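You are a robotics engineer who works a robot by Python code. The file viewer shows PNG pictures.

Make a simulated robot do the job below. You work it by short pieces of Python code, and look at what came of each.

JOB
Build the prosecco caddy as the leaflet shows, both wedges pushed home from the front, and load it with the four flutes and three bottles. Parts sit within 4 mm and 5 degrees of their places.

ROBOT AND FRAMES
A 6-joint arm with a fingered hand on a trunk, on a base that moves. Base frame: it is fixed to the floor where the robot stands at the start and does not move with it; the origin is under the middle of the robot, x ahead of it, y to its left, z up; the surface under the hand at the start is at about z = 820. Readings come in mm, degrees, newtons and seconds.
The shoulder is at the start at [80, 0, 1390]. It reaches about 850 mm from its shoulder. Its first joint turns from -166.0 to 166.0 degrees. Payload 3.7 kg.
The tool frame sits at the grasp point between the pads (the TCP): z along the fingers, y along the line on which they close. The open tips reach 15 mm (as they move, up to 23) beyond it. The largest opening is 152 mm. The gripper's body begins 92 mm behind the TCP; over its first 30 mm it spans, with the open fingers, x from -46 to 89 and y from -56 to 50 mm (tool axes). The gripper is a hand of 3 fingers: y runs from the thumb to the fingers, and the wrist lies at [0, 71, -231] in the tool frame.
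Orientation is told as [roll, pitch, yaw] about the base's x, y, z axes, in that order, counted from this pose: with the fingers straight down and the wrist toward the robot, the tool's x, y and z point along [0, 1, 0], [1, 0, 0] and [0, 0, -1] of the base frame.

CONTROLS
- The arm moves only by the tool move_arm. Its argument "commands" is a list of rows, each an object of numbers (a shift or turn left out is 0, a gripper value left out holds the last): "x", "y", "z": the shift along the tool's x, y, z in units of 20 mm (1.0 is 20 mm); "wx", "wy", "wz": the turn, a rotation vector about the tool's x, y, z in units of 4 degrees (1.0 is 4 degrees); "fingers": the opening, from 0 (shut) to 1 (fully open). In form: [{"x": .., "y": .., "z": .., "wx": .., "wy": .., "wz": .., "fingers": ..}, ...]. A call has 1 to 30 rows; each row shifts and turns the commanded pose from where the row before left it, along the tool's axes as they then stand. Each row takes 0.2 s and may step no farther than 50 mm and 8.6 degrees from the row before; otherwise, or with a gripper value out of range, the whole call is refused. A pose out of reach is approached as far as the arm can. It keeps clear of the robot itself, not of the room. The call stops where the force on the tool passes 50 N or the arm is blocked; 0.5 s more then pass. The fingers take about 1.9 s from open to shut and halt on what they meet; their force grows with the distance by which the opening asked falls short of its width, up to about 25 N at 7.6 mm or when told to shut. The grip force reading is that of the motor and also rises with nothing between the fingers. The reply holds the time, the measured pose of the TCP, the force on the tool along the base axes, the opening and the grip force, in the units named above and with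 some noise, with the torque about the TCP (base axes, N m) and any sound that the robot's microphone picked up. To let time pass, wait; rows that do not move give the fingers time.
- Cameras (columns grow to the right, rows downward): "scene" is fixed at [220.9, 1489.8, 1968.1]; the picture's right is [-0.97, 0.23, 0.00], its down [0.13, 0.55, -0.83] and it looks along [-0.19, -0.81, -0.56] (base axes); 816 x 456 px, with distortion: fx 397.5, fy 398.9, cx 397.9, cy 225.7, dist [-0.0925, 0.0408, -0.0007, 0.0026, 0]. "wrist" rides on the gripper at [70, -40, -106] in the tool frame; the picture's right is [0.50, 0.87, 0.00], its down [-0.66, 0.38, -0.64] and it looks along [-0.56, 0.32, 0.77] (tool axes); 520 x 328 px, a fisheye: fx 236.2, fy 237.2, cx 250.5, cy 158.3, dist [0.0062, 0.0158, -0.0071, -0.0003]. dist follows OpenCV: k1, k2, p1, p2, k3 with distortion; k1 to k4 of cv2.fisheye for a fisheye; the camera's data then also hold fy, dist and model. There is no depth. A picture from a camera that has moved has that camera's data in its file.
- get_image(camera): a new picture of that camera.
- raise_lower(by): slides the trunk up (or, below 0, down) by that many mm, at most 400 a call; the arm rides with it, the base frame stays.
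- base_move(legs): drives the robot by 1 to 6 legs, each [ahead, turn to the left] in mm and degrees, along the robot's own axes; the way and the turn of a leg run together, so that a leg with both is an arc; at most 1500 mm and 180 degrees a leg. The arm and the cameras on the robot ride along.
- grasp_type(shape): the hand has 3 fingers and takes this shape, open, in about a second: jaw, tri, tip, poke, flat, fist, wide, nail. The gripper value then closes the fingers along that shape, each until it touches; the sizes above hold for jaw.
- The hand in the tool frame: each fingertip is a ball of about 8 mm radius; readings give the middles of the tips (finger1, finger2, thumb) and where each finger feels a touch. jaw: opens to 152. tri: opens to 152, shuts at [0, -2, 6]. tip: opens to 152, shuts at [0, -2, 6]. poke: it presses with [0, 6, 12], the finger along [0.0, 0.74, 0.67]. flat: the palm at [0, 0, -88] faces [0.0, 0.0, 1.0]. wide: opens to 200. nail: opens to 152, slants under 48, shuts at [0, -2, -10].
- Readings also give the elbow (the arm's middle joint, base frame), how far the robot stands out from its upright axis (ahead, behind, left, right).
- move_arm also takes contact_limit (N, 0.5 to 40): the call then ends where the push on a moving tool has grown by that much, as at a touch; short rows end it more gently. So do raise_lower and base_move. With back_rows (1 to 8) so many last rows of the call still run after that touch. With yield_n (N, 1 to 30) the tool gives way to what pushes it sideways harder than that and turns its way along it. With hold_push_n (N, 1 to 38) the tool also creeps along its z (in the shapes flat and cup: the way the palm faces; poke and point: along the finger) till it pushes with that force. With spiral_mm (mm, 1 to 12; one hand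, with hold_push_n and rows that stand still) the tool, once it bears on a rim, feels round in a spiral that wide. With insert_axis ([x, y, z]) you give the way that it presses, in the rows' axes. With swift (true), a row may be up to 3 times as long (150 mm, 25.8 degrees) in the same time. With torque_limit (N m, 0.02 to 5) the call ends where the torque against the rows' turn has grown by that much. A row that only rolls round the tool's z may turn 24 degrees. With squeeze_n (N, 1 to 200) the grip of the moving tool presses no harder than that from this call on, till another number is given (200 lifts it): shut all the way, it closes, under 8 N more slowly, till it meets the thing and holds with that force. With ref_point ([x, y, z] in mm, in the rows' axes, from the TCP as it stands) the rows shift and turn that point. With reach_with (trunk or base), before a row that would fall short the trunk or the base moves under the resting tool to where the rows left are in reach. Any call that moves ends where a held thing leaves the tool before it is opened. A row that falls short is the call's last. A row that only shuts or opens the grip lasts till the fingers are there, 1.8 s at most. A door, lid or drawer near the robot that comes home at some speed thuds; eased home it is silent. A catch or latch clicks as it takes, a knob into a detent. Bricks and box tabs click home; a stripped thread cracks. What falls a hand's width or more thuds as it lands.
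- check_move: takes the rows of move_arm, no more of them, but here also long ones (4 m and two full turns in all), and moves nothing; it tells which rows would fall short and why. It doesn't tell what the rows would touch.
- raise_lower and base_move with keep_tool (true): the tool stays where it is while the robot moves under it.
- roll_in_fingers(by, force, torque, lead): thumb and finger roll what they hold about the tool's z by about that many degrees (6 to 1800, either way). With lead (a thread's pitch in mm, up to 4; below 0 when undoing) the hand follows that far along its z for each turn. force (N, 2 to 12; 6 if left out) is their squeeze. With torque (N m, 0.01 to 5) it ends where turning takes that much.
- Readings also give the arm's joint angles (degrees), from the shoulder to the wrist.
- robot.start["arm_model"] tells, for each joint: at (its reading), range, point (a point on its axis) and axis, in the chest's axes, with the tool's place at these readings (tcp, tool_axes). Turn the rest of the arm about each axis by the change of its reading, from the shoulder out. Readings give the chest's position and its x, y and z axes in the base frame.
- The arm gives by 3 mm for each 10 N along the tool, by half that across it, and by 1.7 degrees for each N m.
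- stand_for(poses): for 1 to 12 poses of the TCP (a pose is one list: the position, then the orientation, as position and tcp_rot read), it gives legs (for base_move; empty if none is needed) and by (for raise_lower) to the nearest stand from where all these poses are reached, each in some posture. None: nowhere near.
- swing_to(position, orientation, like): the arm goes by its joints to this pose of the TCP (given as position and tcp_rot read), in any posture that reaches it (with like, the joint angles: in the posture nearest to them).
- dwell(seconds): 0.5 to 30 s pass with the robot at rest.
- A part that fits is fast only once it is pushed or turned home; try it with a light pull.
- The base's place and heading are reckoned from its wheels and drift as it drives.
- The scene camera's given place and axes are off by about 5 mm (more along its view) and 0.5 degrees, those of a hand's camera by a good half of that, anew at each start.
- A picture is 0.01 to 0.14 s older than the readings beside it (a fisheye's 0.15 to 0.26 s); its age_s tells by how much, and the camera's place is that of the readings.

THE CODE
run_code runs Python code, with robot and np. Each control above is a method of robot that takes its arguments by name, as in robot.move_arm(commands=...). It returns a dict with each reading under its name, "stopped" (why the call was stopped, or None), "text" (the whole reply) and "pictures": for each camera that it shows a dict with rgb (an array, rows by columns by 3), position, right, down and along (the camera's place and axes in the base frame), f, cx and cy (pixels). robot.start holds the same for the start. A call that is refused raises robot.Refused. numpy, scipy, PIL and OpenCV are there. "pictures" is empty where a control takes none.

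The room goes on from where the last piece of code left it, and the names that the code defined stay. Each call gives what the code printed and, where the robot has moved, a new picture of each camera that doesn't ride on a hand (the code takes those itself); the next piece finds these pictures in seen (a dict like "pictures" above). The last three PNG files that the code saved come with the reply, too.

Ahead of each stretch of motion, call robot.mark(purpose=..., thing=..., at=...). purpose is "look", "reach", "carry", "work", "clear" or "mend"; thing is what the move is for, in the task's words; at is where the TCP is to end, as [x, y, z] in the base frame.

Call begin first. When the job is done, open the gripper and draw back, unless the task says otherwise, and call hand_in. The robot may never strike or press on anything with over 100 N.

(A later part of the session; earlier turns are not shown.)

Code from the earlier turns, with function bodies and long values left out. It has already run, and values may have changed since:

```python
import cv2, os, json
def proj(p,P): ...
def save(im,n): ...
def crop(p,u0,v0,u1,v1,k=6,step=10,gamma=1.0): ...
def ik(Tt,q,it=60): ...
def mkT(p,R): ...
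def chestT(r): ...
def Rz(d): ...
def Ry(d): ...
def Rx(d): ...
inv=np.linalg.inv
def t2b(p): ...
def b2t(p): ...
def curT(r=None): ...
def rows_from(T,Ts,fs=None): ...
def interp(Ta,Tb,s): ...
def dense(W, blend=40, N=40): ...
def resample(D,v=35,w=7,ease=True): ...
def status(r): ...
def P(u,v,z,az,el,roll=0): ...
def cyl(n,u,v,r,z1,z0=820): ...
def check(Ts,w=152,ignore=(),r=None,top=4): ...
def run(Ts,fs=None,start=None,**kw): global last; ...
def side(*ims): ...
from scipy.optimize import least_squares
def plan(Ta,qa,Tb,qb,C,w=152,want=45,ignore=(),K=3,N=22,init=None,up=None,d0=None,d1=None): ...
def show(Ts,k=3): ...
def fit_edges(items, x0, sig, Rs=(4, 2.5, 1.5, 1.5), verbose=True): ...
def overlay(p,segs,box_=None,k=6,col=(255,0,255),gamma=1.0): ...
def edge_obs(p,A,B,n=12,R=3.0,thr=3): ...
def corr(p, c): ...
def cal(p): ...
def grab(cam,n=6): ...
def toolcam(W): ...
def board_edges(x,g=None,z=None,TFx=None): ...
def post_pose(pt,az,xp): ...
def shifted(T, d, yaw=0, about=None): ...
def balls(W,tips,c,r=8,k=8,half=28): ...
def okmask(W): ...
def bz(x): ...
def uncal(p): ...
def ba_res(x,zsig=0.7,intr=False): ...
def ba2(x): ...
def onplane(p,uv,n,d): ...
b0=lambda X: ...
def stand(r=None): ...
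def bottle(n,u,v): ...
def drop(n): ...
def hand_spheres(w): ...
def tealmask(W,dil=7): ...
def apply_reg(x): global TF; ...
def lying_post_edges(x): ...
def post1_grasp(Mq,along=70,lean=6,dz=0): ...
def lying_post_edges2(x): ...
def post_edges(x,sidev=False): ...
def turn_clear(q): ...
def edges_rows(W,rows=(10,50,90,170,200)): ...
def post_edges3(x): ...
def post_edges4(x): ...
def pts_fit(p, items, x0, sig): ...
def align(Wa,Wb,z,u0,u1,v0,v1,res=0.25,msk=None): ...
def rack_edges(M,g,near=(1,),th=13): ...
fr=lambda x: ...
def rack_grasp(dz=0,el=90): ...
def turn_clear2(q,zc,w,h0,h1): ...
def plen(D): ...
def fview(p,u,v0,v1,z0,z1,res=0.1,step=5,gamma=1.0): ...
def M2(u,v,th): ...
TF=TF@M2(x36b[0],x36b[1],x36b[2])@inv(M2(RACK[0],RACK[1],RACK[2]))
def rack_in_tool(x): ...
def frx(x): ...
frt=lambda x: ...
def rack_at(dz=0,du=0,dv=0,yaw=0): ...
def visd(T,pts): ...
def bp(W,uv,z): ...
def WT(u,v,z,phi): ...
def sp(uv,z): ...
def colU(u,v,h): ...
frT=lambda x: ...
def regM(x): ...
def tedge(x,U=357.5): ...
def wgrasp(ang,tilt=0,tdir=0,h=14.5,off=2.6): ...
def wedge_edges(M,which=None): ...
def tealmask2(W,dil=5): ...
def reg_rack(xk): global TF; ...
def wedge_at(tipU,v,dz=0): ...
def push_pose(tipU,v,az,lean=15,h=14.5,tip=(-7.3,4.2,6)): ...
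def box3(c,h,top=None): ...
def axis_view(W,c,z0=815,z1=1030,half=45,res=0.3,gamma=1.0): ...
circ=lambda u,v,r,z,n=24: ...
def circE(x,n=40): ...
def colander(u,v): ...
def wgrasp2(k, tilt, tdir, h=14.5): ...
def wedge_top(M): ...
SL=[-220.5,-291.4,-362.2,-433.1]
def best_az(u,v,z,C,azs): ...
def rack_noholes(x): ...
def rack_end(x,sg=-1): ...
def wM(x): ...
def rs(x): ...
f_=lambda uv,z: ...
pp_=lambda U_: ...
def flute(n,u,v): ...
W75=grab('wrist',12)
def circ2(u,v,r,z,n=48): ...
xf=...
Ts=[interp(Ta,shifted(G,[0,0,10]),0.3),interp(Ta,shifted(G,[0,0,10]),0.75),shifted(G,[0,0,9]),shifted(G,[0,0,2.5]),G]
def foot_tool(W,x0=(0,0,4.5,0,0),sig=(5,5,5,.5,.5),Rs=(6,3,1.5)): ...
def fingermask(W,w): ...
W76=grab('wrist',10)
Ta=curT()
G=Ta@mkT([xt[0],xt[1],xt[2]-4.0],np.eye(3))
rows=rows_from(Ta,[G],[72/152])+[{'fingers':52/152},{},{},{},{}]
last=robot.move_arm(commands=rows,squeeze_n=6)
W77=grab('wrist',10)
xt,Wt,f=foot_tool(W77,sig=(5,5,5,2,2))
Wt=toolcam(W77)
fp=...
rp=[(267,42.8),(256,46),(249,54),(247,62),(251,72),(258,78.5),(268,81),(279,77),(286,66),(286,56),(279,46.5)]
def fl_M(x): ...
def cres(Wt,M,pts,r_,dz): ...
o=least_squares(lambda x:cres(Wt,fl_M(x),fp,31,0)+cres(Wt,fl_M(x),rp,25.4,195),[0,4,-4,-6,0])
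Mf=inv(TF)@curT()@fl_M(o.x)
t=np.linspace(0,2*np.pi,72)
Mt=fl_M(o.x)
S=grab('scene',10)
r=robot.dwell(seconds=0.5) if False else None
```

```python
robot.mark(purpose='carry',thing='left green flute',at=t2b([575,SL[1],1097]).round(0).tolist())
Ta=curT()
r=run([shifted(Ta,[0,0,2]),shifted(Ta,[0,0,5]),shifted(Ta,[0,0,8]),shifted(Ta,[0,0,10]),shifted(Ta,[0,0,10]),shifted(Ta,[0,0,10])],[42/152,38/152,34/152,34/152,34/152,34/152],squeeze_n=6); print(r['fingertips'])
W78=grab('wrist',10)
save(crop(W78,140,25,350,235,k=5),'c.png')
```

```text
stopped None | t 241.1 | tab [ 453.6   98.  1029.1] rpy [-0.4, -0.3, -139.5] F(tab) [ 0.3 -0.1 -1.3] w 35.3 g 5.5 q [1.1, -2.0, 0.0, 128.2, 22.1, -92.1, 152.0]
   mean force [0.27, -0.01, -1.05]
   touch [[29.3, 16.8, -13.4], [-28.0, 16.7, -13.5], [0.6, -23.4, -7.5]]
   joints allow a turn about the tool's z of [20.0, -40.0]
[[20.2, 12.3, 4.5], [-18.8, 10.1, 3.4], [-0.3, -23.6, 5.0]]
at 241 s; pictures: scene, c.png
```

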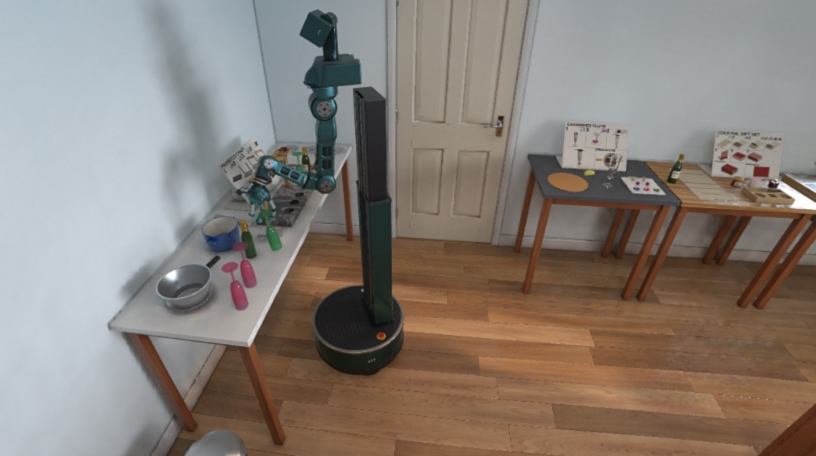

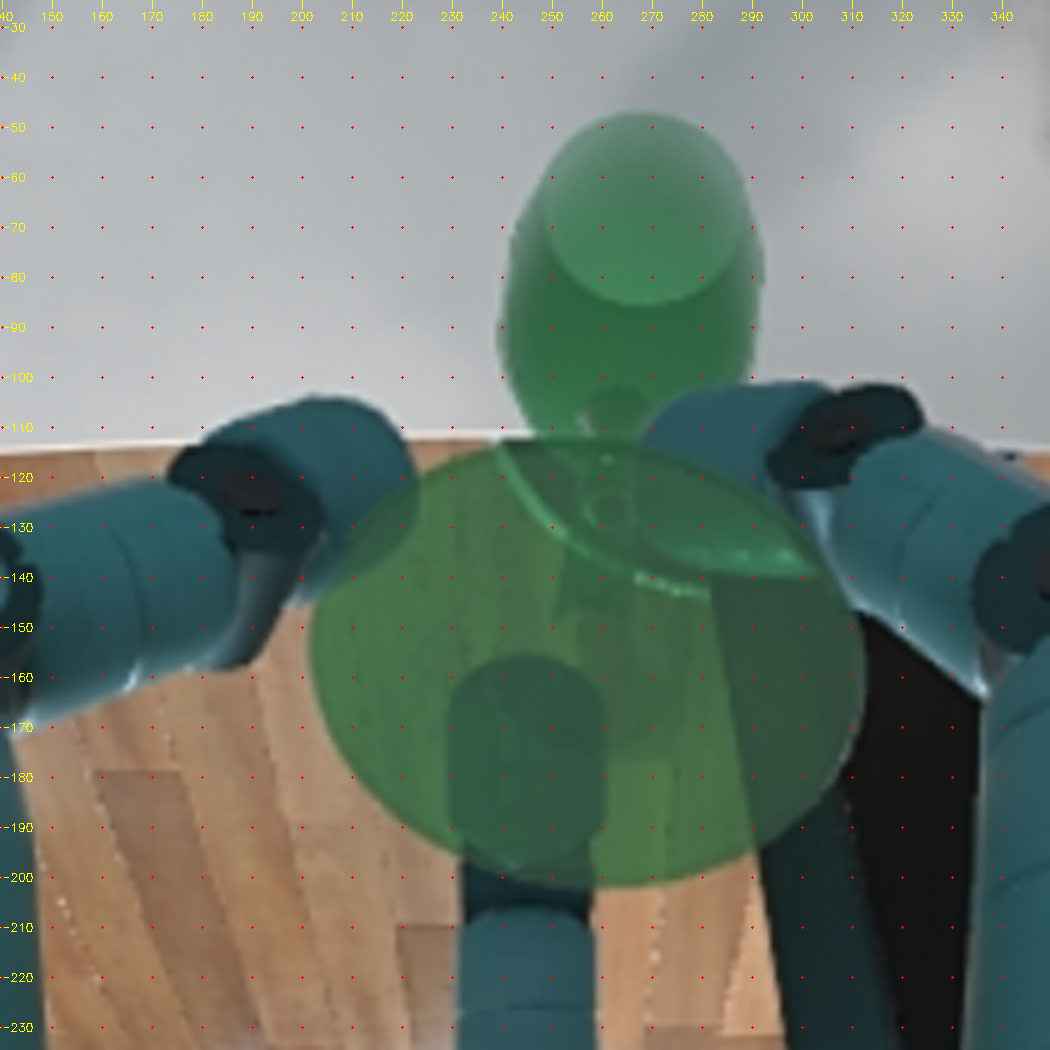

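```python
def flute_tool(W,x0,w,sig=(4,4,4,4,4),Rs=(8,5,3,1.5),rimR=25.4):
    Wt=toolcam(W); ok=np.ones((328,520),bool); ok[268:]=False; Wt['_ok']=ok
    def f(x):
        M=fl_M(x); g=lambda t,r_,z:(M@[r_*np.cos(t),r_*np.sin(t),z,1])[:3]
        return [(g(t-.02,31,0),g(t+.02,31,0),1) for t in np.linspace(0,2*np.pi,72,endpoint=False)]+[(g(t-.02,rimR,195),g(t+.02,rimR,195),1) for t in np.radians(np.linspace(-30-70,-30+70,16))]
    x=fit_edges([(Wt,f)],x0,sig,Rs=Rs); return x,Wt,f
xfl,Wt,f=flute_tool(W78,[1,7,-11,-6,1.5],35,Rs=(4,3,1.5))
save(overlay(Wt,f(xfl),box_=(170,30,340,220),k=5),'o.png')
def held_flute(H): return [((H@[0,0,z,1])[:3],r_,'flute') for z,r_ in((30,5),(55,5),(88,18),(115,24),(145,27),(170,27))]+[((H@[20*np.cos(a),20*np.sin(a),189,1])[:3],7,'rim') for a in np.linspace(0,2*np.pi,8,endpoint=False)]
Hf=fl_M(xfl); HELD=held_flute(Hf); drop('fluteGL')
def flute_at(u,v,zf,az=270): return P(u,v,zf,az,90)@inv(Hf)
def tips_low(T,tips): return [round(b2t((T@[*t,1])[:3])[2]-9,1) for t in tips]
T=flute_at(575,SL[1],1108); print(b2t(T[:3,3]),tips_low(T,last['fingertips']))
Ta=curT(); Mf=inv(TF)@Ta@Hf; print(Mf[:3,3])
Wp=[Ta,flute_at(Mf[0,3],Mf[1,3]-15,1098,325),flute_at(462,-120,1112,292),flute_at(478,SL[1],1112,270),flute_at(512,SL[1],1110,270)]
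Ts=resample(dense(Wp,blend=[45,100,30]),v=26,w=5); qs=check(Ts,35,top=6); show(Ts,2); print(qs[::3].round(0))
```

```text
fit [  1.47   7.2  -12.8   -6.26   0.71] sd [0.09 0.08 0.12 0.08 0.06] rms px 0.41 n 87
[ 583.55591958 -289.78477021 1096.0837904 ] [np.float64(1081.0), np.float64(1082.8), np.float64(1084.7)]
[ 451.36986824   91.05386471 1041.924178  ]
rows 20 ikerr 0.0 margin 2.0 maxdq 6.0 qend [ 69.  15.   0. 121.  30. -98. 152.] [('rack', (6, 'thumb', 19)), ('table', (33, 'rim', 0)), ('paddleshaft', (34, 'rim', 7)), ('wedgeL', (34, 'thumbmid', 12)), ('postLten', (47, 'thumbmid', 13)), ('bottleL', (54, 'flute', 1))]
[[454, 96, 1039], [455, 78, 1077], [459, 30, 1090], [462, -19, 1093], [466, -69, 1096], [470, -119, 1099], [475, -168, 1100], [479, -218, 1100], [485, -268, 1100], [513, -290, 1099]]
[[   2.   -2.    0.  130.   23.  -93.  153.]
 [  13.   -3.    0.  142.   27.  -99.  157.]
 [  29.   -4.    0.  145.   30. -102.  156.]
 [  45.   -2.    0.  145.   33. -104.  154.]
 [  59.    2.    0.  140.   35. -105.  152.]
 [  68.    8.    0.  133.   35. -104.  151.]
 [  70.   14.    0.  123.   31.  -99.  152.]]
at 241 s; pictures: o.png
```

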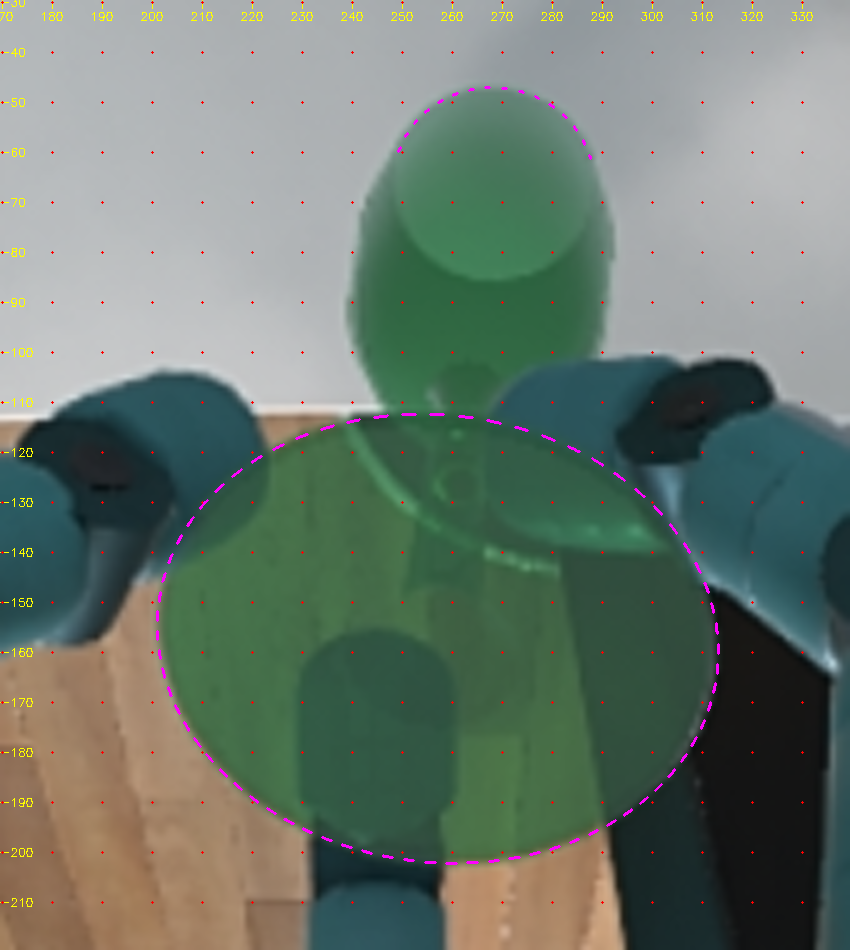

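```python
Wp=[Ta,flute_at(Mf[0,3]+4,Mf[1,3]-15,1100,325),flute_at(472,-120,1113,292),flute_at(484,SL[1],1115,270),flute_at(513,SL[1],1114,270)]
Ts=resample(dense(Wp,blend=[45,100,30]),v=26,w=5); qs=check(Ts,35,top=5)
cm=robot.check_move(commands=rows_from(Ta,Ts))['text']; assert 'every row is in reach' in cm, cm
r=run(Ts); print(r['fingertips'])
W79=grab('wrist',12)
xfl,Wt,f=flute_tool(W79,xfl,35,Rs=(4,3,1.5))
W79['_ok']=tealmask2(W79); m=np.zeros((328,520),np.uint8); cv2.ellipse(m,(257,157),(60,50),0,0,360,1,-1); cv2.ellipse(m,(266,85),(32,44),0,0,360,1,-1); W79['_ok']&=(m==0)
xk=fit_edges([(W79,frT)],[575.1,-326.8,-90,1080.5],[5,5,1,3],Rs=(6,3,2,1.5))
save(overlay(W79,frT(xk),box_=(0,0,520,328),k=3),'o.png')
```

```text
rows 20 ikerr 0.0 margin 3.0 maxdq 5.0 qend [ 69.  15.   0. 122.  30. -99. 152.] [('rack', (10, 'thumb', 19)), ('paddleshaft', (26, 'rim', 7)), ('wedgeL', (27, 'thumbmid', 12)), ('table', (33, 'rim', 0)), ('postLten', (40, 'thumbmid', 13))]
stopped None | t 245.6 | tab [ 519.4 -290.8 1100.3] rpy [-1.0, 6.4, 160.4] F(tab) [ 0.  -0.7 -0.6] w 34.3 g 2.3 q [69.0, 15.1, 0.0, 121.7, 31.0, -98.6, 152.2]
   touch [[30.8, 18.5, -12.9], [-28.7, 16.6, -12.3], [1.0, -21.5, -6.4]]
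   joints allow a turn about the tool's z of [20.0, -40.0]
[[23.1, 13.0, 6.1], [-22.1, 12.0, 5.9], [-0.1, -24.2, 4.9]]
fit [  1.4    7.79 -11.65  -7.4    1.45] sd [0.11 0.08 0.16 0.16 0.08] rms px 0.43 n 73
fit [ 573.32 -328.83  -90.56 1081.37] sd [0.17 0.4  0.1  0.34] rms px 0.52 n 18
at 246 s; pictures: scene, o.png
```

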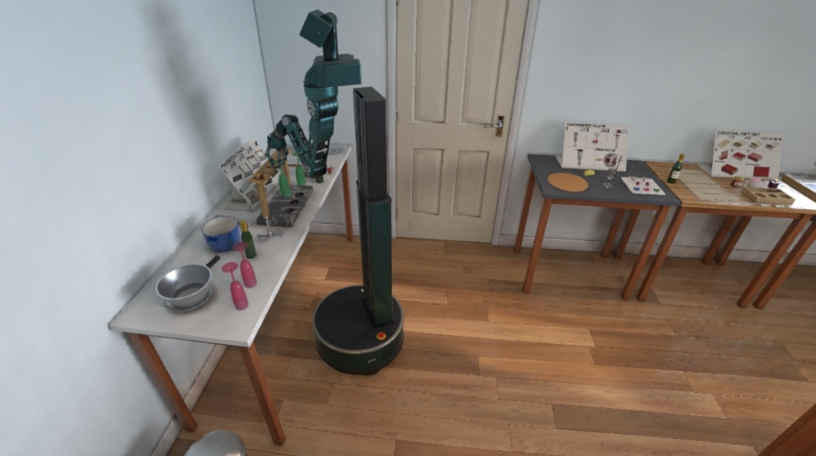

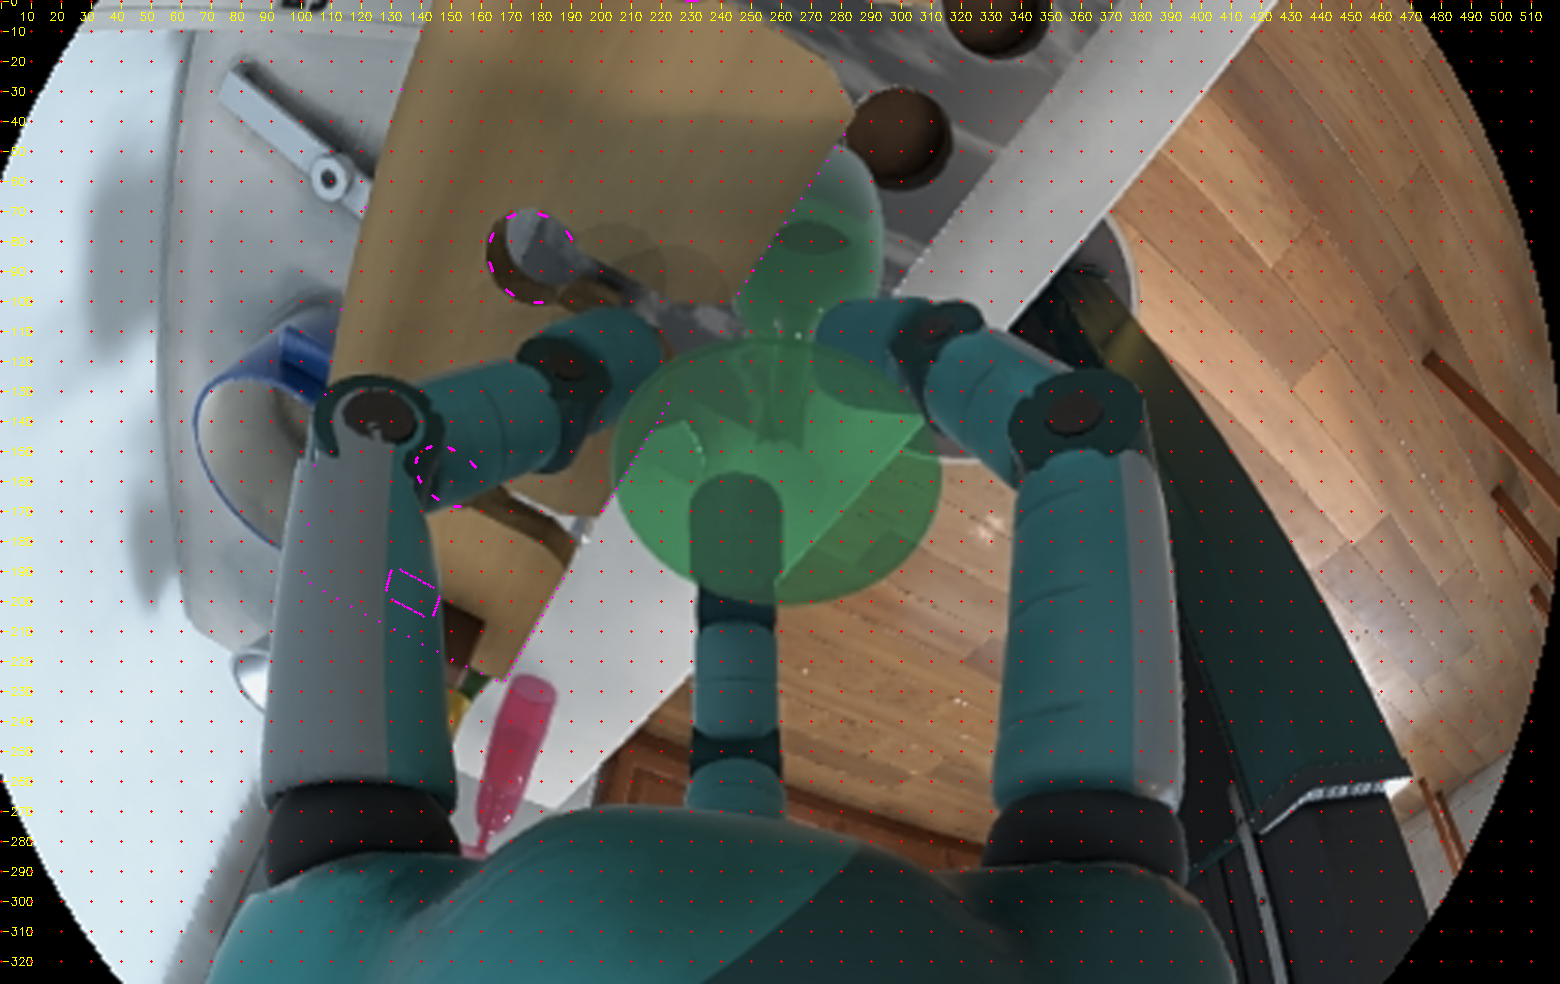

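```python
def rack_dense(x):
    M=TF@mkT([x[0],x[1],x[3]],Rz(x[2])); f=lambda a,b:(M@[a,b,0,1])[:3]; hl,hw=191.8,41.45; s1,s2=35.4,106.3
    E=[(f(-hl+4,hw),f(hl-4,hw),70),(f(hl,-hw+3),f(hl,hw-3),12),(f(-hl,-hw+3),f(-hl,hw-3),12)]
    for a,b in ((-hl+3,-s2-16),(-s2+16,-s1-16),(-s1+16,s1-16),(s1+16,s2-16),(s2+16,hl-3)): E.append((f(a,-hw),f(b,-hw),10))
    for c in(-s2,-s1,s1,s2):
        for t in np.radians(np.arange(-35,216,12.5)): E.append((f(c+10.3*np.cos(t-.05),10.3*np.sin(t-.05)),f(c+10.3*np.cos(t+.05),10.3*np.sin(t+.05)),1))
    return E
def mask_with_flute(W,w,xf_=None):
    ok=fingermask(W,w); rgb=W['rgb'].astype(int); ok&=rgb.sum(2)>10
    if xf_ is not None:
        m=np.zeros((328,520),np.uint8); Wt=toolcam(W); M=fl_M(xf_); t=np.linspace(0,2*np.pi,40)
        cv2.fillPoly(m,[proj(Wt,(M@np.c_[33*np.cos(t),33*np.sin(t),0*t,0*t+1].T).T[:,:3]).round().astype(np.int32)],1); ok&=m==0
    return ok
W79['_ok']=mask_with_flute(W79,35,xfl)
xk=fit_edges([(W79,rack_dense)],xk,[5,5,1,3],Rs=(3,2,1.5))
def key(xk,i): return (mkT([xk[0],xk[1],xk[3]],Rz(xk[2]))@[(-106.3,-35.4,35.4,106.3)[i],0,0,1])[:3]
K=key(xk,1); Hf=fl_M(xfl); HELD=held_flute(Hf); Ta=curT(); Mf=inv(TF)@Ta@Hf
print('key',K.round(1),'foot',Mf[:3,3].round(1),'stem at rack',(Mf@[0,0,37,1]).round(1),'rim',(Mf@[0,0,195,1]).round(1),tips_low(Ta,last['fingertips']))
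zf=K[2]+30.5
Wp=[Ta,flute_at(K[0]-50,K[1],zf),flute_at(K[0],K[1],zf)]
print(tips_low(Wp[-1],last['fingertips']))
Ts=resample(dense(Wp,blend=5),v=5,w=1,ease=False); check(Ts,35,ignore=('rack',))
```

```text
fit [ 573.37 -328.57  -90.53 1081.49] sd [0.07 0.22 0.05 0.17] rms px 0.52 n 62
key [ 573.7 -293.2 1081.5] foot [ 510.3 -292.3 1111. ] stem at rack [ 509.7 -292.6 1074.     1. ] rim [ 506.9 -293.9  916.     1. ] [np.float64(1083.4), np.float64(1084.5), np.float64(1089.1)]
[np.float64(1084.2), np.float64(1085.7), np.float64(1090.7)]
rows 13 ikerr 0.0 margin 17.0 maxdq 1.0 qend [ 63.  21.   0. 111.  28. -92. 154.] [('board', (58, 'flute', 0)), ('postLten', (74, 'fingerbase', 12)), ('wedgeL', (75, 'fingerbase', 12)), ('column', (82, 'upper', 12))]
at 246 s; pictures: none, as the robot has not moved
```

```python
zf=K[2]+32
Ts=resample(dense([Ta,flute_at(K[0]-50,K[1],zf),flute_at(K[0],K[1],zf)],blend=5),v=5,w=1,ease=False)
r=run(Ts,contact_limit=2.5); print(r['fingertips'])
W80=grab('wrist',12)
xfl,Wt,f=flute_tool(W80,xfl,35,Rs=(4,3,1.5))
W80['_ok']=mask_with_flute(W80,35,xfl)
xk=fit_edges([(W80,rack_dense)],xk,[5,5,1,3],Rs=(4,2,1.5)); K=key(xk,1)
Hf=fl_M(xfl); Ta=curT(); Mf=inv(TF)@Ta@Hf
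print('key',K.round(1),'foot',Mf[:3,3].round(1),'stem at rack',(Mf@[0,0,37,1]).round(1),tips_low(Ta,last['fingertips']))
save(overlay(W80,rack_dense(xk)[::2],box_=(120,0,400,260),k=4,gamma=0.8),'o.png')
```

```text
stopped None | t 248.7 | tab [ 583.6 -292.3 1105.2] rpy [-1.1, 7.4, 160.3] F(tab) [-0.2 -0.2 -1.8] w 34.6 g 2.3 q [62.7, 21.8, 0.0, 111.1, 27.3, -92.1, 154.3]
   touch [[29.4, 17.7, -12.3], [-28.9, 17.9, -11.4], [1.4, -21.6, -6.1]]
   joints allow a turn about the tool's z of [20.0, -50.0]
[[22.0, 12.6, 6.1], [-22.1, 13.0, 5.7], [0.0, -24.8, 6.1]]
fit [  0.72   8.27 -11.63  -7.36   0.93] sd [0.1  0.1  0.15 0.12 0.12] rms px 0.5 n 72
fit [ 574.43 -329.25  -90.29 1079.22] sd [0.06 0.13 0.04 0.15] rms px 0.47 n 85
key [ 574.6 -293.8 1079.2] foot [ 573.9 -293.2 1115.7] stem at rack [ 573.9 -293.1 1078.7    1. ] [np.float64(1088.1), np.float64(1089.3), np.float64(1093.3)]
at 249 s; pictures: scene, o.png
```

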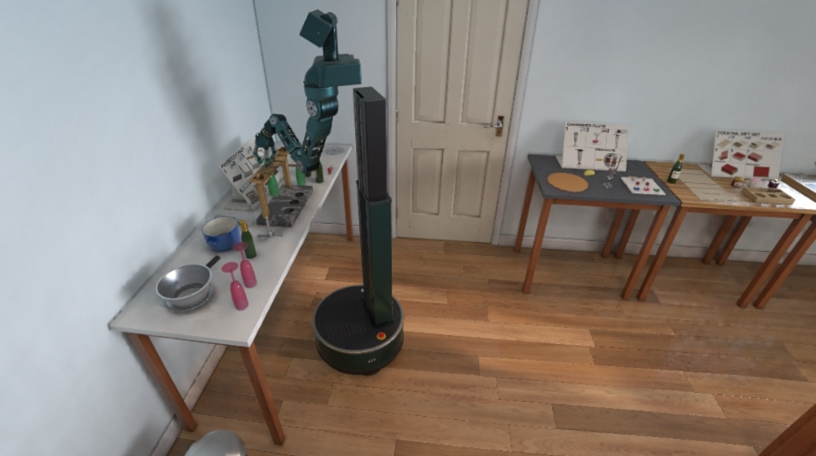

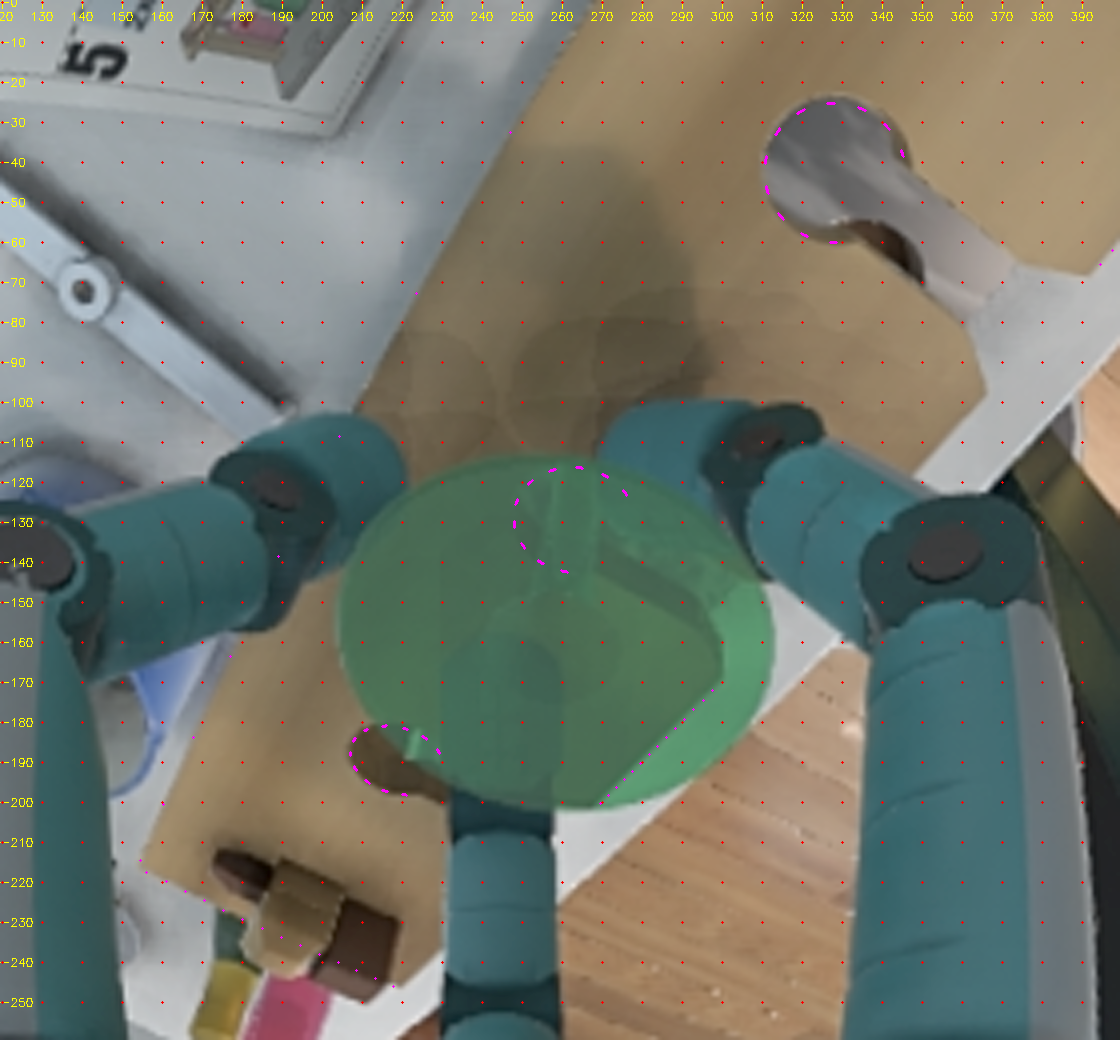

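```python
Ta=curT(); Tl=shifted(Ta,[0.5,-0.5,-6])
r=run([shifted(Ta,[0.2,-0.2,-2.5]),shifted(Ta,[0.4,-0.4,-5]),Tl,Tl,Tl,Tl],[None,None,38/152,42/152,46/152,46/152]); print(r['fingertips'])
def look_flute(w,i):
    global xfl,xk,K,Hf,Mf
    W=grab('wrist',10); xfl,Wt,f=flute_tool(W,xfl,w,sig=(4,4,4,3,3),Rs=(9,6,3,1.5))
    W['_ok']=mask_with_flute(W,w,xfl); xk=fit_edges([(W,rack_dense)],xk,[5,5,1,3],Rs=(4,2,1.5)); K=key(xk,i)
    Hf=fl_M(xfl); Mf=inv(TF)@curT()@Hf
    print('key',K.round(1),'foot',Mf[:3,3].round(1),'stem at rack',(Mf@[0,0,Mf[2,3]-K[2]+5,1])[:3].round(1),tips_low(curT(),last['fingertips']))
    return W,Wt,f
W81,Wt,f=look_flute(46,1)
save(overlay(Wt,f(xfl),box_=(150,70,360,230),k=5,gamma=0.7),'o.png')
```

```text
stopped None | t 250.8 | tab [ 585.1 -291.  1098.2] rpy [-1.1, 7.5, 160.3] F(tab) [-0.7 -0.  -1.3] w 49.8 g 0.1 q [62.8, 21.3, 0.0, 110.2, 27.3, -90.9, 153.7]
   mean force [-0.11, -0.07, -1.39]
   touch [[31.5, 19.0, -7.0], [-28.0, 15.9, -5.5], None]
   joints allow a turn about the tool's z of [20.0, -50.0]
[[29.6, 16.8, 5.9], [-29.4, 16.2, 6.0], [0.4, -30.4, 6.4]]
fit [  2.63   8.37 -10.65  -7.65  -6.15] sd [0.12 0.14 0.27 0.14 0.12] rms px 0.51 n 44
fit [ 573.76 -328.85  -90.26 1080.53] sd [0.06 0.12 0.04 0.15] rms px 0.46 n 86
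key [ 573.9 -293.5 1080.5] foot [ 575.4 -293.8 1107.6] stem at rack [ 575.3 -289.8 1075.8] [np.float64(1080.6), np.float64(1081.7), np.float64(1086.8)]
at 251 s; pictures: scene, o.png
```

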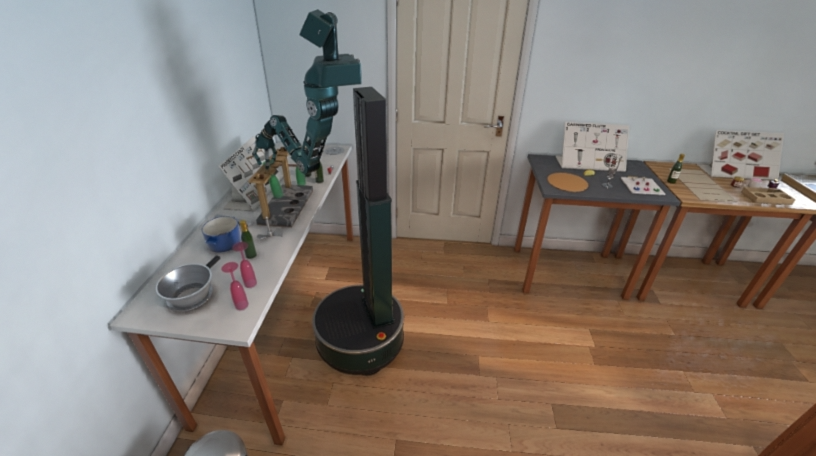

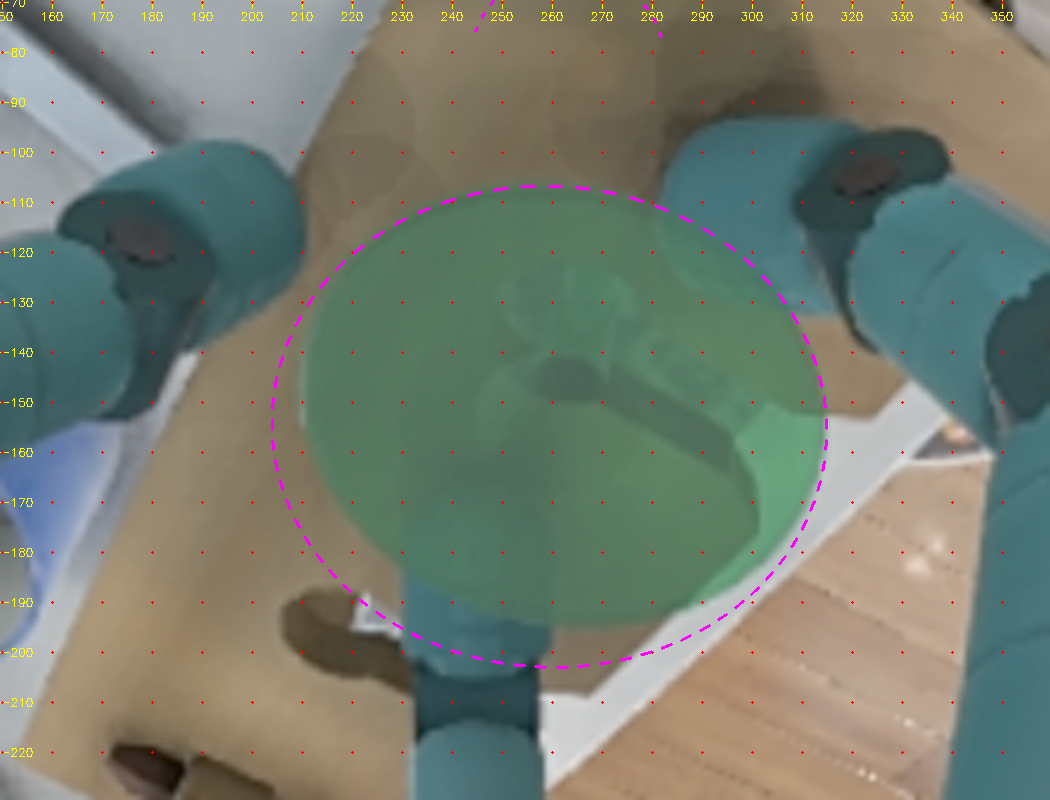

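```python
def foot_pts(W,fp,x0,sig=(9,9,9,9,9)):
    Wt=toolcam(W); o=least_squares(lambda x:cres(Wt,fl_M(x),fp,31,0)+list((x-np.array(x0))/np.array(sig)*0.5),x0); return o.x
def foot_only(W,x0,sig=(4,4,4,6,6),Rs=(3,2,1.5)):
    Wt=toolcam(W); ok=np.ones((328,520),bool); ok[268:]=False; Wt['_ok']=ok
    def f(x):
        M=fl_M(x); g=lambda t,r_,z:(M@[r_*np.cos(t),r_*np.sin(t),z,1])[:3]
        return [(g(t-.02,31,0),g(t+.02,31,0),1) for t in np.linspace(0,2*np.pi,90,endpoint=False)]
    return fit_edges([(Wt,f)],x0,sig,Rs=Rs),Wt,f
x0=foot_pts(W81,[(210,147),(214,128),(230,113),(255,107),(280,111),(303,128),(314.5,155),(307,178),(288,191.5),(267,195),(245,191),(222,176)],[1,9,-4,-10,0]); print(x0.round(1))
xfl,Wt,f=foot_only(W81,x0); Hf=fl_M(xfl); Mf=inv(TF)@curT()@Hf
print('key',K.round(1),'foot',Mf[:3,3].round(1),'axis',Mf[:3,2].round(3),'stem at rack',(Mf@[0,0,Mf[2,3]-K[2]+5,1])[:3].round(1))
save(overlay(Wt,f(xfl),box_=(150,70,360,230),k=5,gamma=0.7),'o.png')
S=grab('scene',10); save(crop(S,240,130,320,230,k=9,gamma=0.8),'s.png')
```

```text
[  1.2  10.4  -4.5 -12.1   2.7]
fit [  1.23  10.75  -3.99 -10.95   0.87] sd [0.12 0.12 0.21 0.24 0.27] rms px 0.34 n 88
key [ 573.9 -293.5 1080.5] foot [ 573.9 -292.3 1100.7] axis [-0.06   0.004 -0.998] stem at rack [ 572.4 -292.2 1075.6]
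at 251 s; pictures: o.png, s.png
```

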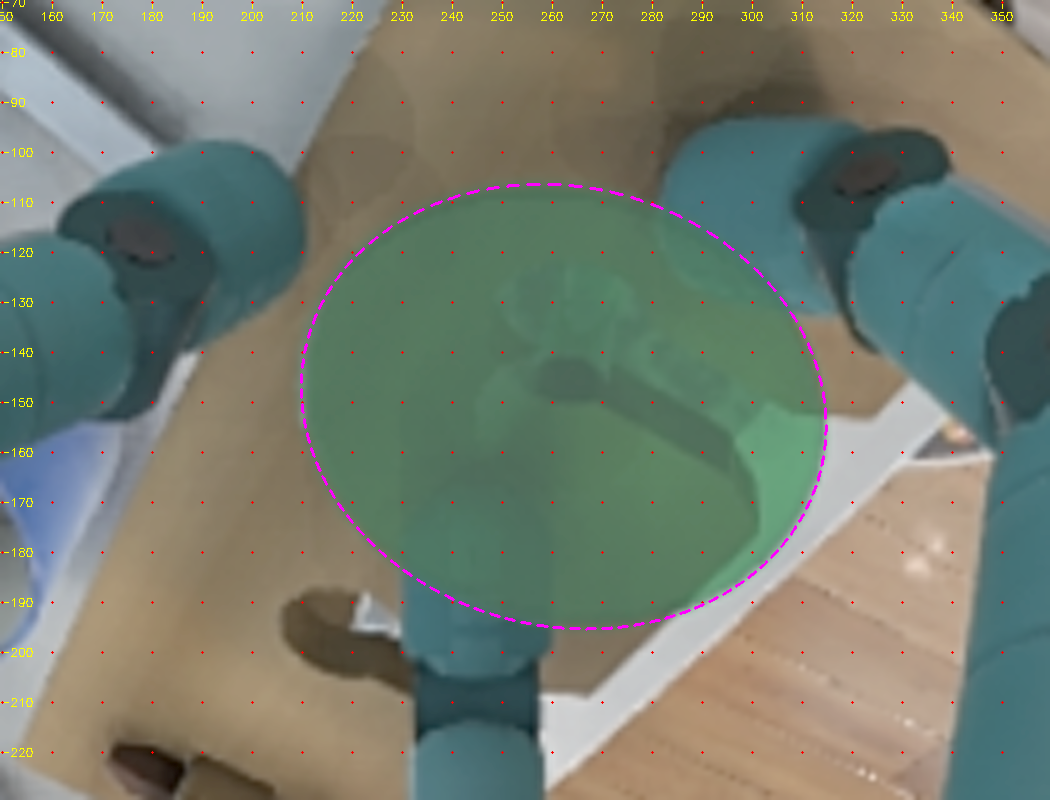

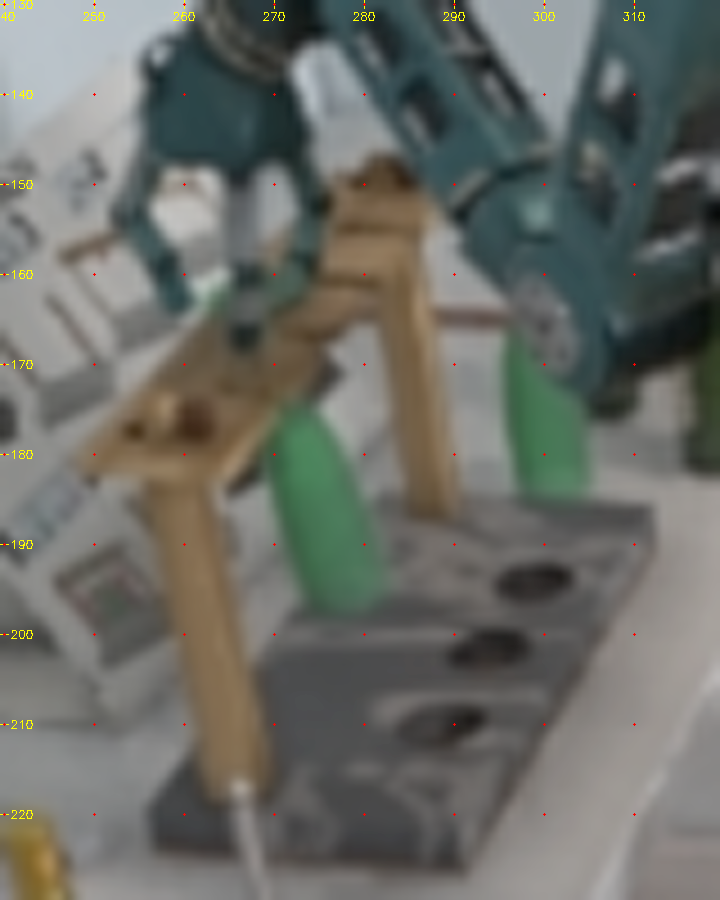

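```python
Ta=curT(); ws=[53,56,59,62,65,68,71,74,78,78,78]
Ts=[shifted(Ta,[min(w_-50,24)*0.25,-min(w_-50,12)/12,min(w_-50,24)*0.05]) for w_ in ws]
r=run(Ts,[w_/152 for w_ in ws]); print(r['fingertips'], r['text'][-200:])
W82=grab('wrist',10)
save(crop(W82,150,50,360,230,k=5,gamma=0.7),'c.png')
```

```text
stopped None | t 253.7 | tab [ 591.1 -292.9 1102. ] rpy [-1.1, 7.4, 160.3] F(tab) [-0.8  0.1  0.6] w 77.2 g 0.0 q [62.4, 22.2, 0.0, 109.2, 27.0, -90.7, 153.9]
   mean force [-0.13, -0.1, -0.17]
   joints allow a turn about the tool's z of [20.0, -50.0]
[[40.7, 23.3, 6.1], [-39.7, 23.2, 6.5], [0.0, -46.8, 5.6]] t x, y, heading: [69.5, -127.4, 5.6]
stands out: [421.0, 268.0, 304.0, 481.0]
chest position: [69.3, -128.1, 1475.6]
chest axes: [[0.9949, 0.1011, 0.0], [-0.1011, 0.9949, 0.0001], [0.0, -0.0001, 1.0]]
at 254 s; pictures: scene, c.png
```

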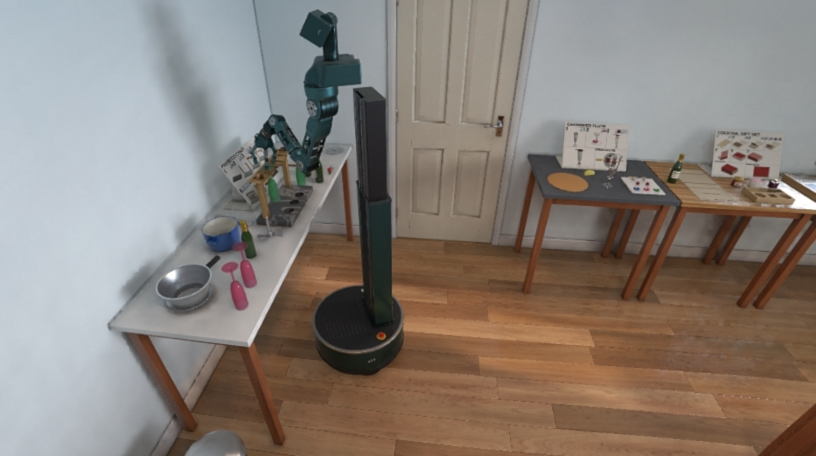

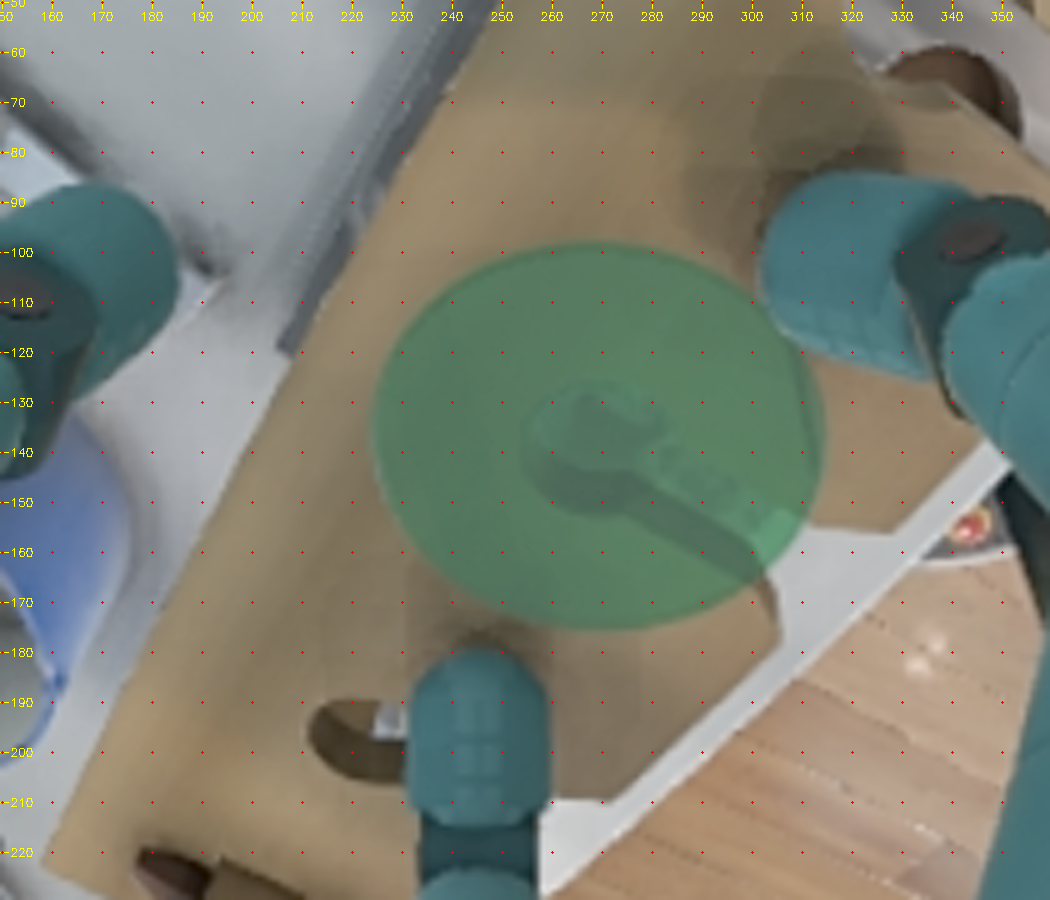

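```python
x0=foot_pts(W82,[(224.3,135),(230,117),(248,102),(268,98),(290,103),(308,118),(314.5,140),(308,160),(290,172),(270,176),(250,172),(232,158)],[1,14,15,-7,0]); print(x0.round(1))
xfl,Wt,f=foot_only(W82,x0); Hf=fl_M(xfl); Mf=inv(TF)@curT()@Hf
W82['_ok']=mask_with_flute(W82,77,xfl); xk=fit_edges([(W82,rack_dense)],xk,[5,5,1,3],Rs=(4,2,1.5)); K=key(xk,1)
print('key',K.round(1),'foot',Mf[:3,3].round(1),'axis',Mf[:3,2].round(3))
S=grab('scene',10); save(crop(S,240,130,320,230,k=9,gamma=0.8),'s.png')
```

```text
[-1.1 19.7 19.9 -8.2  0.3]
fit [-1.15 19.72 20.4  -7.63 -0.39] sd [0.15 0.13 0.3  0.33 0.32] rms px 0.34 n 90
fit [ 574.85 -329.82  -90.3  1080.68] sd [0.06 0.12 0.03 0.13] rms px 0.4 n 105
key [ 575.  -294.4 1080.7] foot [ 574.2 -291.3 1079.3] axis [-0.004  0.026 -1.   ]
at 254 s; pictures: s.png
```

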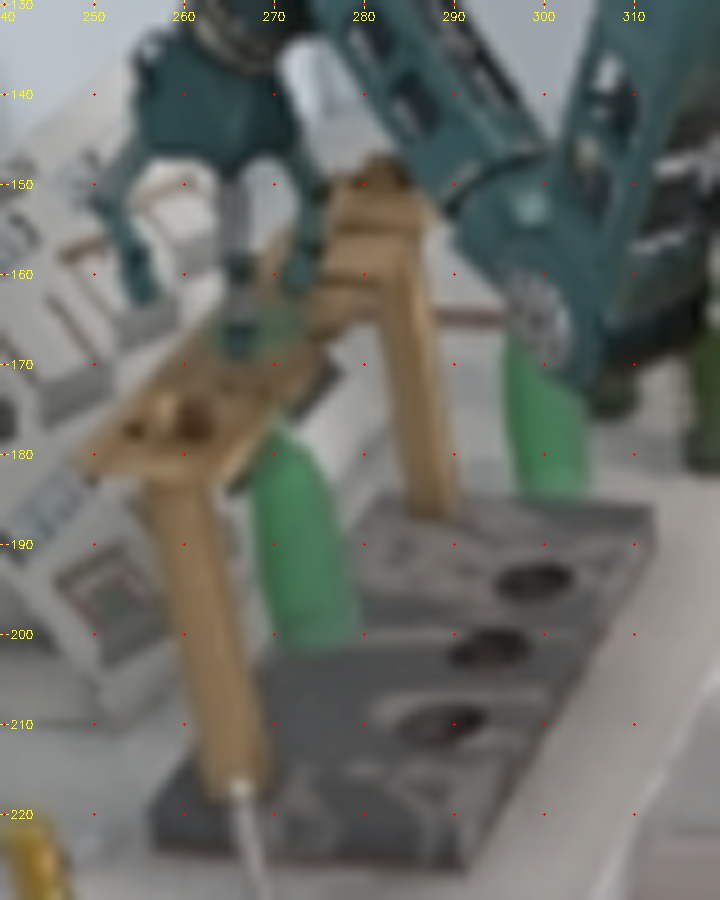

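```python
reg_rack(xk); ZR=1080.7; xk=np.array([575.1,-326.8,-90,ZR]); RF=30.4; ZF=1017.3
def hung(i): cyl('hung%d'%i,575.1,SL[i],27,1005,885); cyl('hung%dfoot'%i,575.1,SL[i],31,1084,1080)
hung(1); HELD=[]
P1=bp(W79,(178,230),821); print('P1',P1,bp(W75,(117,49.5),821),'P2',bp(W75,(62,68.5),821))
P1=np.array([478,300.]); drop('fluteP1'); flute('fluteP1',*P1)
C=chestT(last)
for az in(340,350,360): print(az,[ik(inv(C)@P(P1[0],P1[1],z,az,90),[-20,0,0,110,20,-95,150])[0].round(0).tolist() for z in(1022,1062,1100)])
Ta=curT(); Tp=P(P1[0],P1[1],1060,352,90)
Wp=[Ta,shifted(Ta,[-4,0,30]),P(520,-130,1128,292,86),P(492,130,1105,330,90),Tp]
Ts=resample(dense(Wp,blend=[18,100,100]),v=42,w=7); qs=check(Ts,80,top=5); show(Ts,2); print(qs[::3].round(0))
```

```text
stand [ 113.5 -101.7   25.6 1475.6]
P1 [471.8 302.6 821. ] [472.8 303.9 821. ] P2 [459.6 435.  821. ]
340 [[-23.0, 21.0, 0.0, 96.0, 14.0, -79.0, 160.0], [-23.0, 23.0, 0.0, 101.0, 14.0, -86.0, 162.0], [-23.0, 26.0, 0.0, 105.0, 14.0, -93.0, 164.0]]
350 [[-21.0, 21.0, 0.0, 94.0, 21.0, -81.0, 150.0], [-21.0, 24.0, 0.0, 99.0, 21.0, -88.0, 153.0], [-21.0, 27.0, 0.0, 103.0, 21.0, -95.0, 155.0]]
360 [[-20.0, 23.0, 0.0, 92.0, 27.0, -85.0, 140.0], [-20.0, 25.0, 0.0, 97.0, 27.0, -91.0, 144.0], [-20.0, 28.0, 0.0, 101.0, 27.0, -98.0, 147.0]]
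rows 18 ikerr 0.0 margin 3.0 maxdq 7.0 qend [-21.  24.   0.  99.  22. -89. 151.] [('postLten', (12, 'thumb', 4)), ('hung1foot', (17, 'finger', 0)), ('rack', (19, 'finger', 0)), ('wedgeL', (20, 'thumb', 4)), ('fluteP1foot', (32, 'thumb', 16))]
[[589, -290, 1118], [564, -234, 1131], [536, -160, 1128], [517, -84, 1124], [507, -6, 1117], [498, 72, 1109], [491, 149, 1097], [484, 226, 1080], [479, 289, 1063]]
[[  62.   24.    0.  111.   27.  -94.  155.]
 [  52.   17.    0.  128.   26. -107.  156.]
 [  34.   11.    0.  138.   23. -112.  157.]
 [  14.   10.    0.  136.   21. -110.  159.]
 [  -4.   14.    0.  126.   21. -103.  159.]
 [ -17.   21.    0.  107.   21.  -92.  153.]]
at 254 s; pictures: none, as the robot has not moved
```

```python
P1=np.array([473,303.]); drop('fluteP1'); flute('fluteP1',*P1); drop('fluteP2'); flute('fluteP2',459,433)
def goto(Tb,qg,w,want=30,d0=None,d1=None,v=42,wr=7.5,pre=None,ignore=(),K=3,up=None):
    Ta=curT(); C=chestT(last); qa=np.array(last['joint angles']); head=[]
    if pre is not None:
        head=dense([Ta,pre],N=8)[:-1]; qa,_=ik(inv(C)@pre,qa); Ta=pre
    qb,e=ik(inv(C)@Tb,qg); assert e<0.5,(qb,e)
    D=head+plan(Ta,qa,Tb,qb,C,w=w,want=want,d0=d0,d1=d1,ignore=ignore,K=K,up=up)
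    Ts=resample(D,v=v,w=wr); qs=check(Ts,w,top=5); show(Ts,2)
    cm=robot.check_move(commands=rows_from(curT(),Ts)[:30])['text']; print(cm.split('\n')[0])
    return Ts,qs,'every row is in reach' in cm
Tp=P(P1[0],P1[1],1058,352,90)
Ts,qs,ok=goto(Tp,[-21,24,0,99,21,-88,153],80,want=28,pre=shifted(curT(),[0,0,10]),d0=[-0.5,0.2,1],d1=[0,0.6,-1])
print(qs[::3].round(0))
```

```text
rows 18 ikerr 0.0 margin 6.0 maxdq 6.0 qend [-22.  24.   0.  99.  22. -88. 151.] [('hung1foot', (17, 'finger', 0)), ('rack', (19, 'finger', 0)), ('postLten', (25, 'finger', 5)), ('wedgeL', (27, 'finger', 3)), ('fluteP1foot', (31, 'finger', 17))]
[[589, -289, 1117], [581, -229, 1145], [583, -148, 1146], [579, -67, 1141], [567, 13, 1135], [546, 91, 1129], [520, 167, 1119], [491, 241, 1101], [474, 295, 1067]]
every row is in reach
[[  62.   24.    0.  111.   26.  -94.  155.]
 [  47.   23.    0.  123.   20. -107.  159.]
 [  32.   21.    0.  125.   23. -109.  163.]
 [  17.   21.    0.  123.   27. -109.  164.]
 [   0.   22.    0.  116.   29. -105.  162.]
 [ -16.   24.    0.  104.   26.  -95.  155.]]
at 254 s; pictures: scene
```

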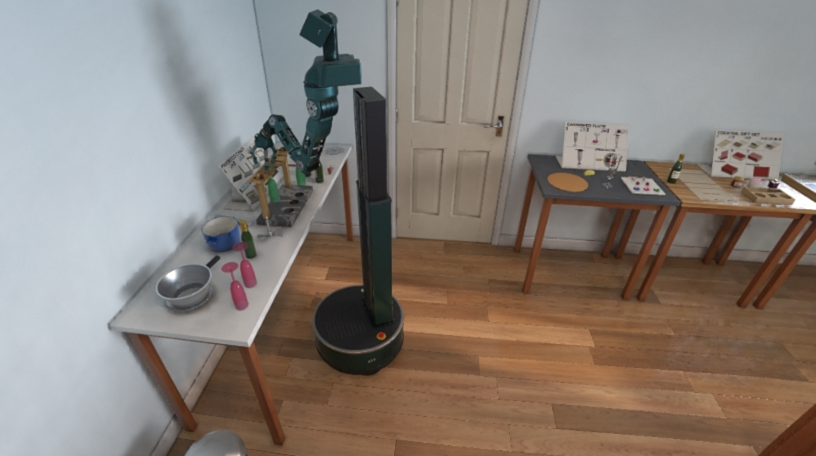

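```python
robot.mark(purpose='reach',thing='nearer pink flute',at=t2b([P1[0],P1[1],1022]).round(0).tolist())
assert ok; r=run(Ts,[None,None]+[84/152]*(len(Ts)-2))
def find_foot(W,u,v,w):
    W['_ok']=fingermask(W,w); x=fit_edges([(W,lambda x:circ2(x[0],x[1],RF,x[2],72))],[u,v,ZF+2],[6,6,4],Rs=(12,6,3,1.5)); return x
W83=grab('wrist',10); xf=find_foot(W83,*P1,84)
save(overlay(W83,circ2(xf[0],xf[1],RF,xf[2]),box_=(0,0,520,328),k=2),'o.png')
```

```text
stopped None | t 257.8 | tab [ 473.5  304.3 1057. ] rpy [-0.1, 0.0, -117.8] F(tab) [ 0.1  0.  -0.4] w 83.7 g 0.1 q [-21.5, 23.8, 0.0, 98.6, 21.6, -88.0, 151.1]
   joints allow a turn about the tool's z of [20.0, -60.0]
fit [ 473.07  304.95 1020.22] sd [0.11 0.07 0.22] rms px 0.25 n 72
at 258 s; pictures: scene, o.png
```

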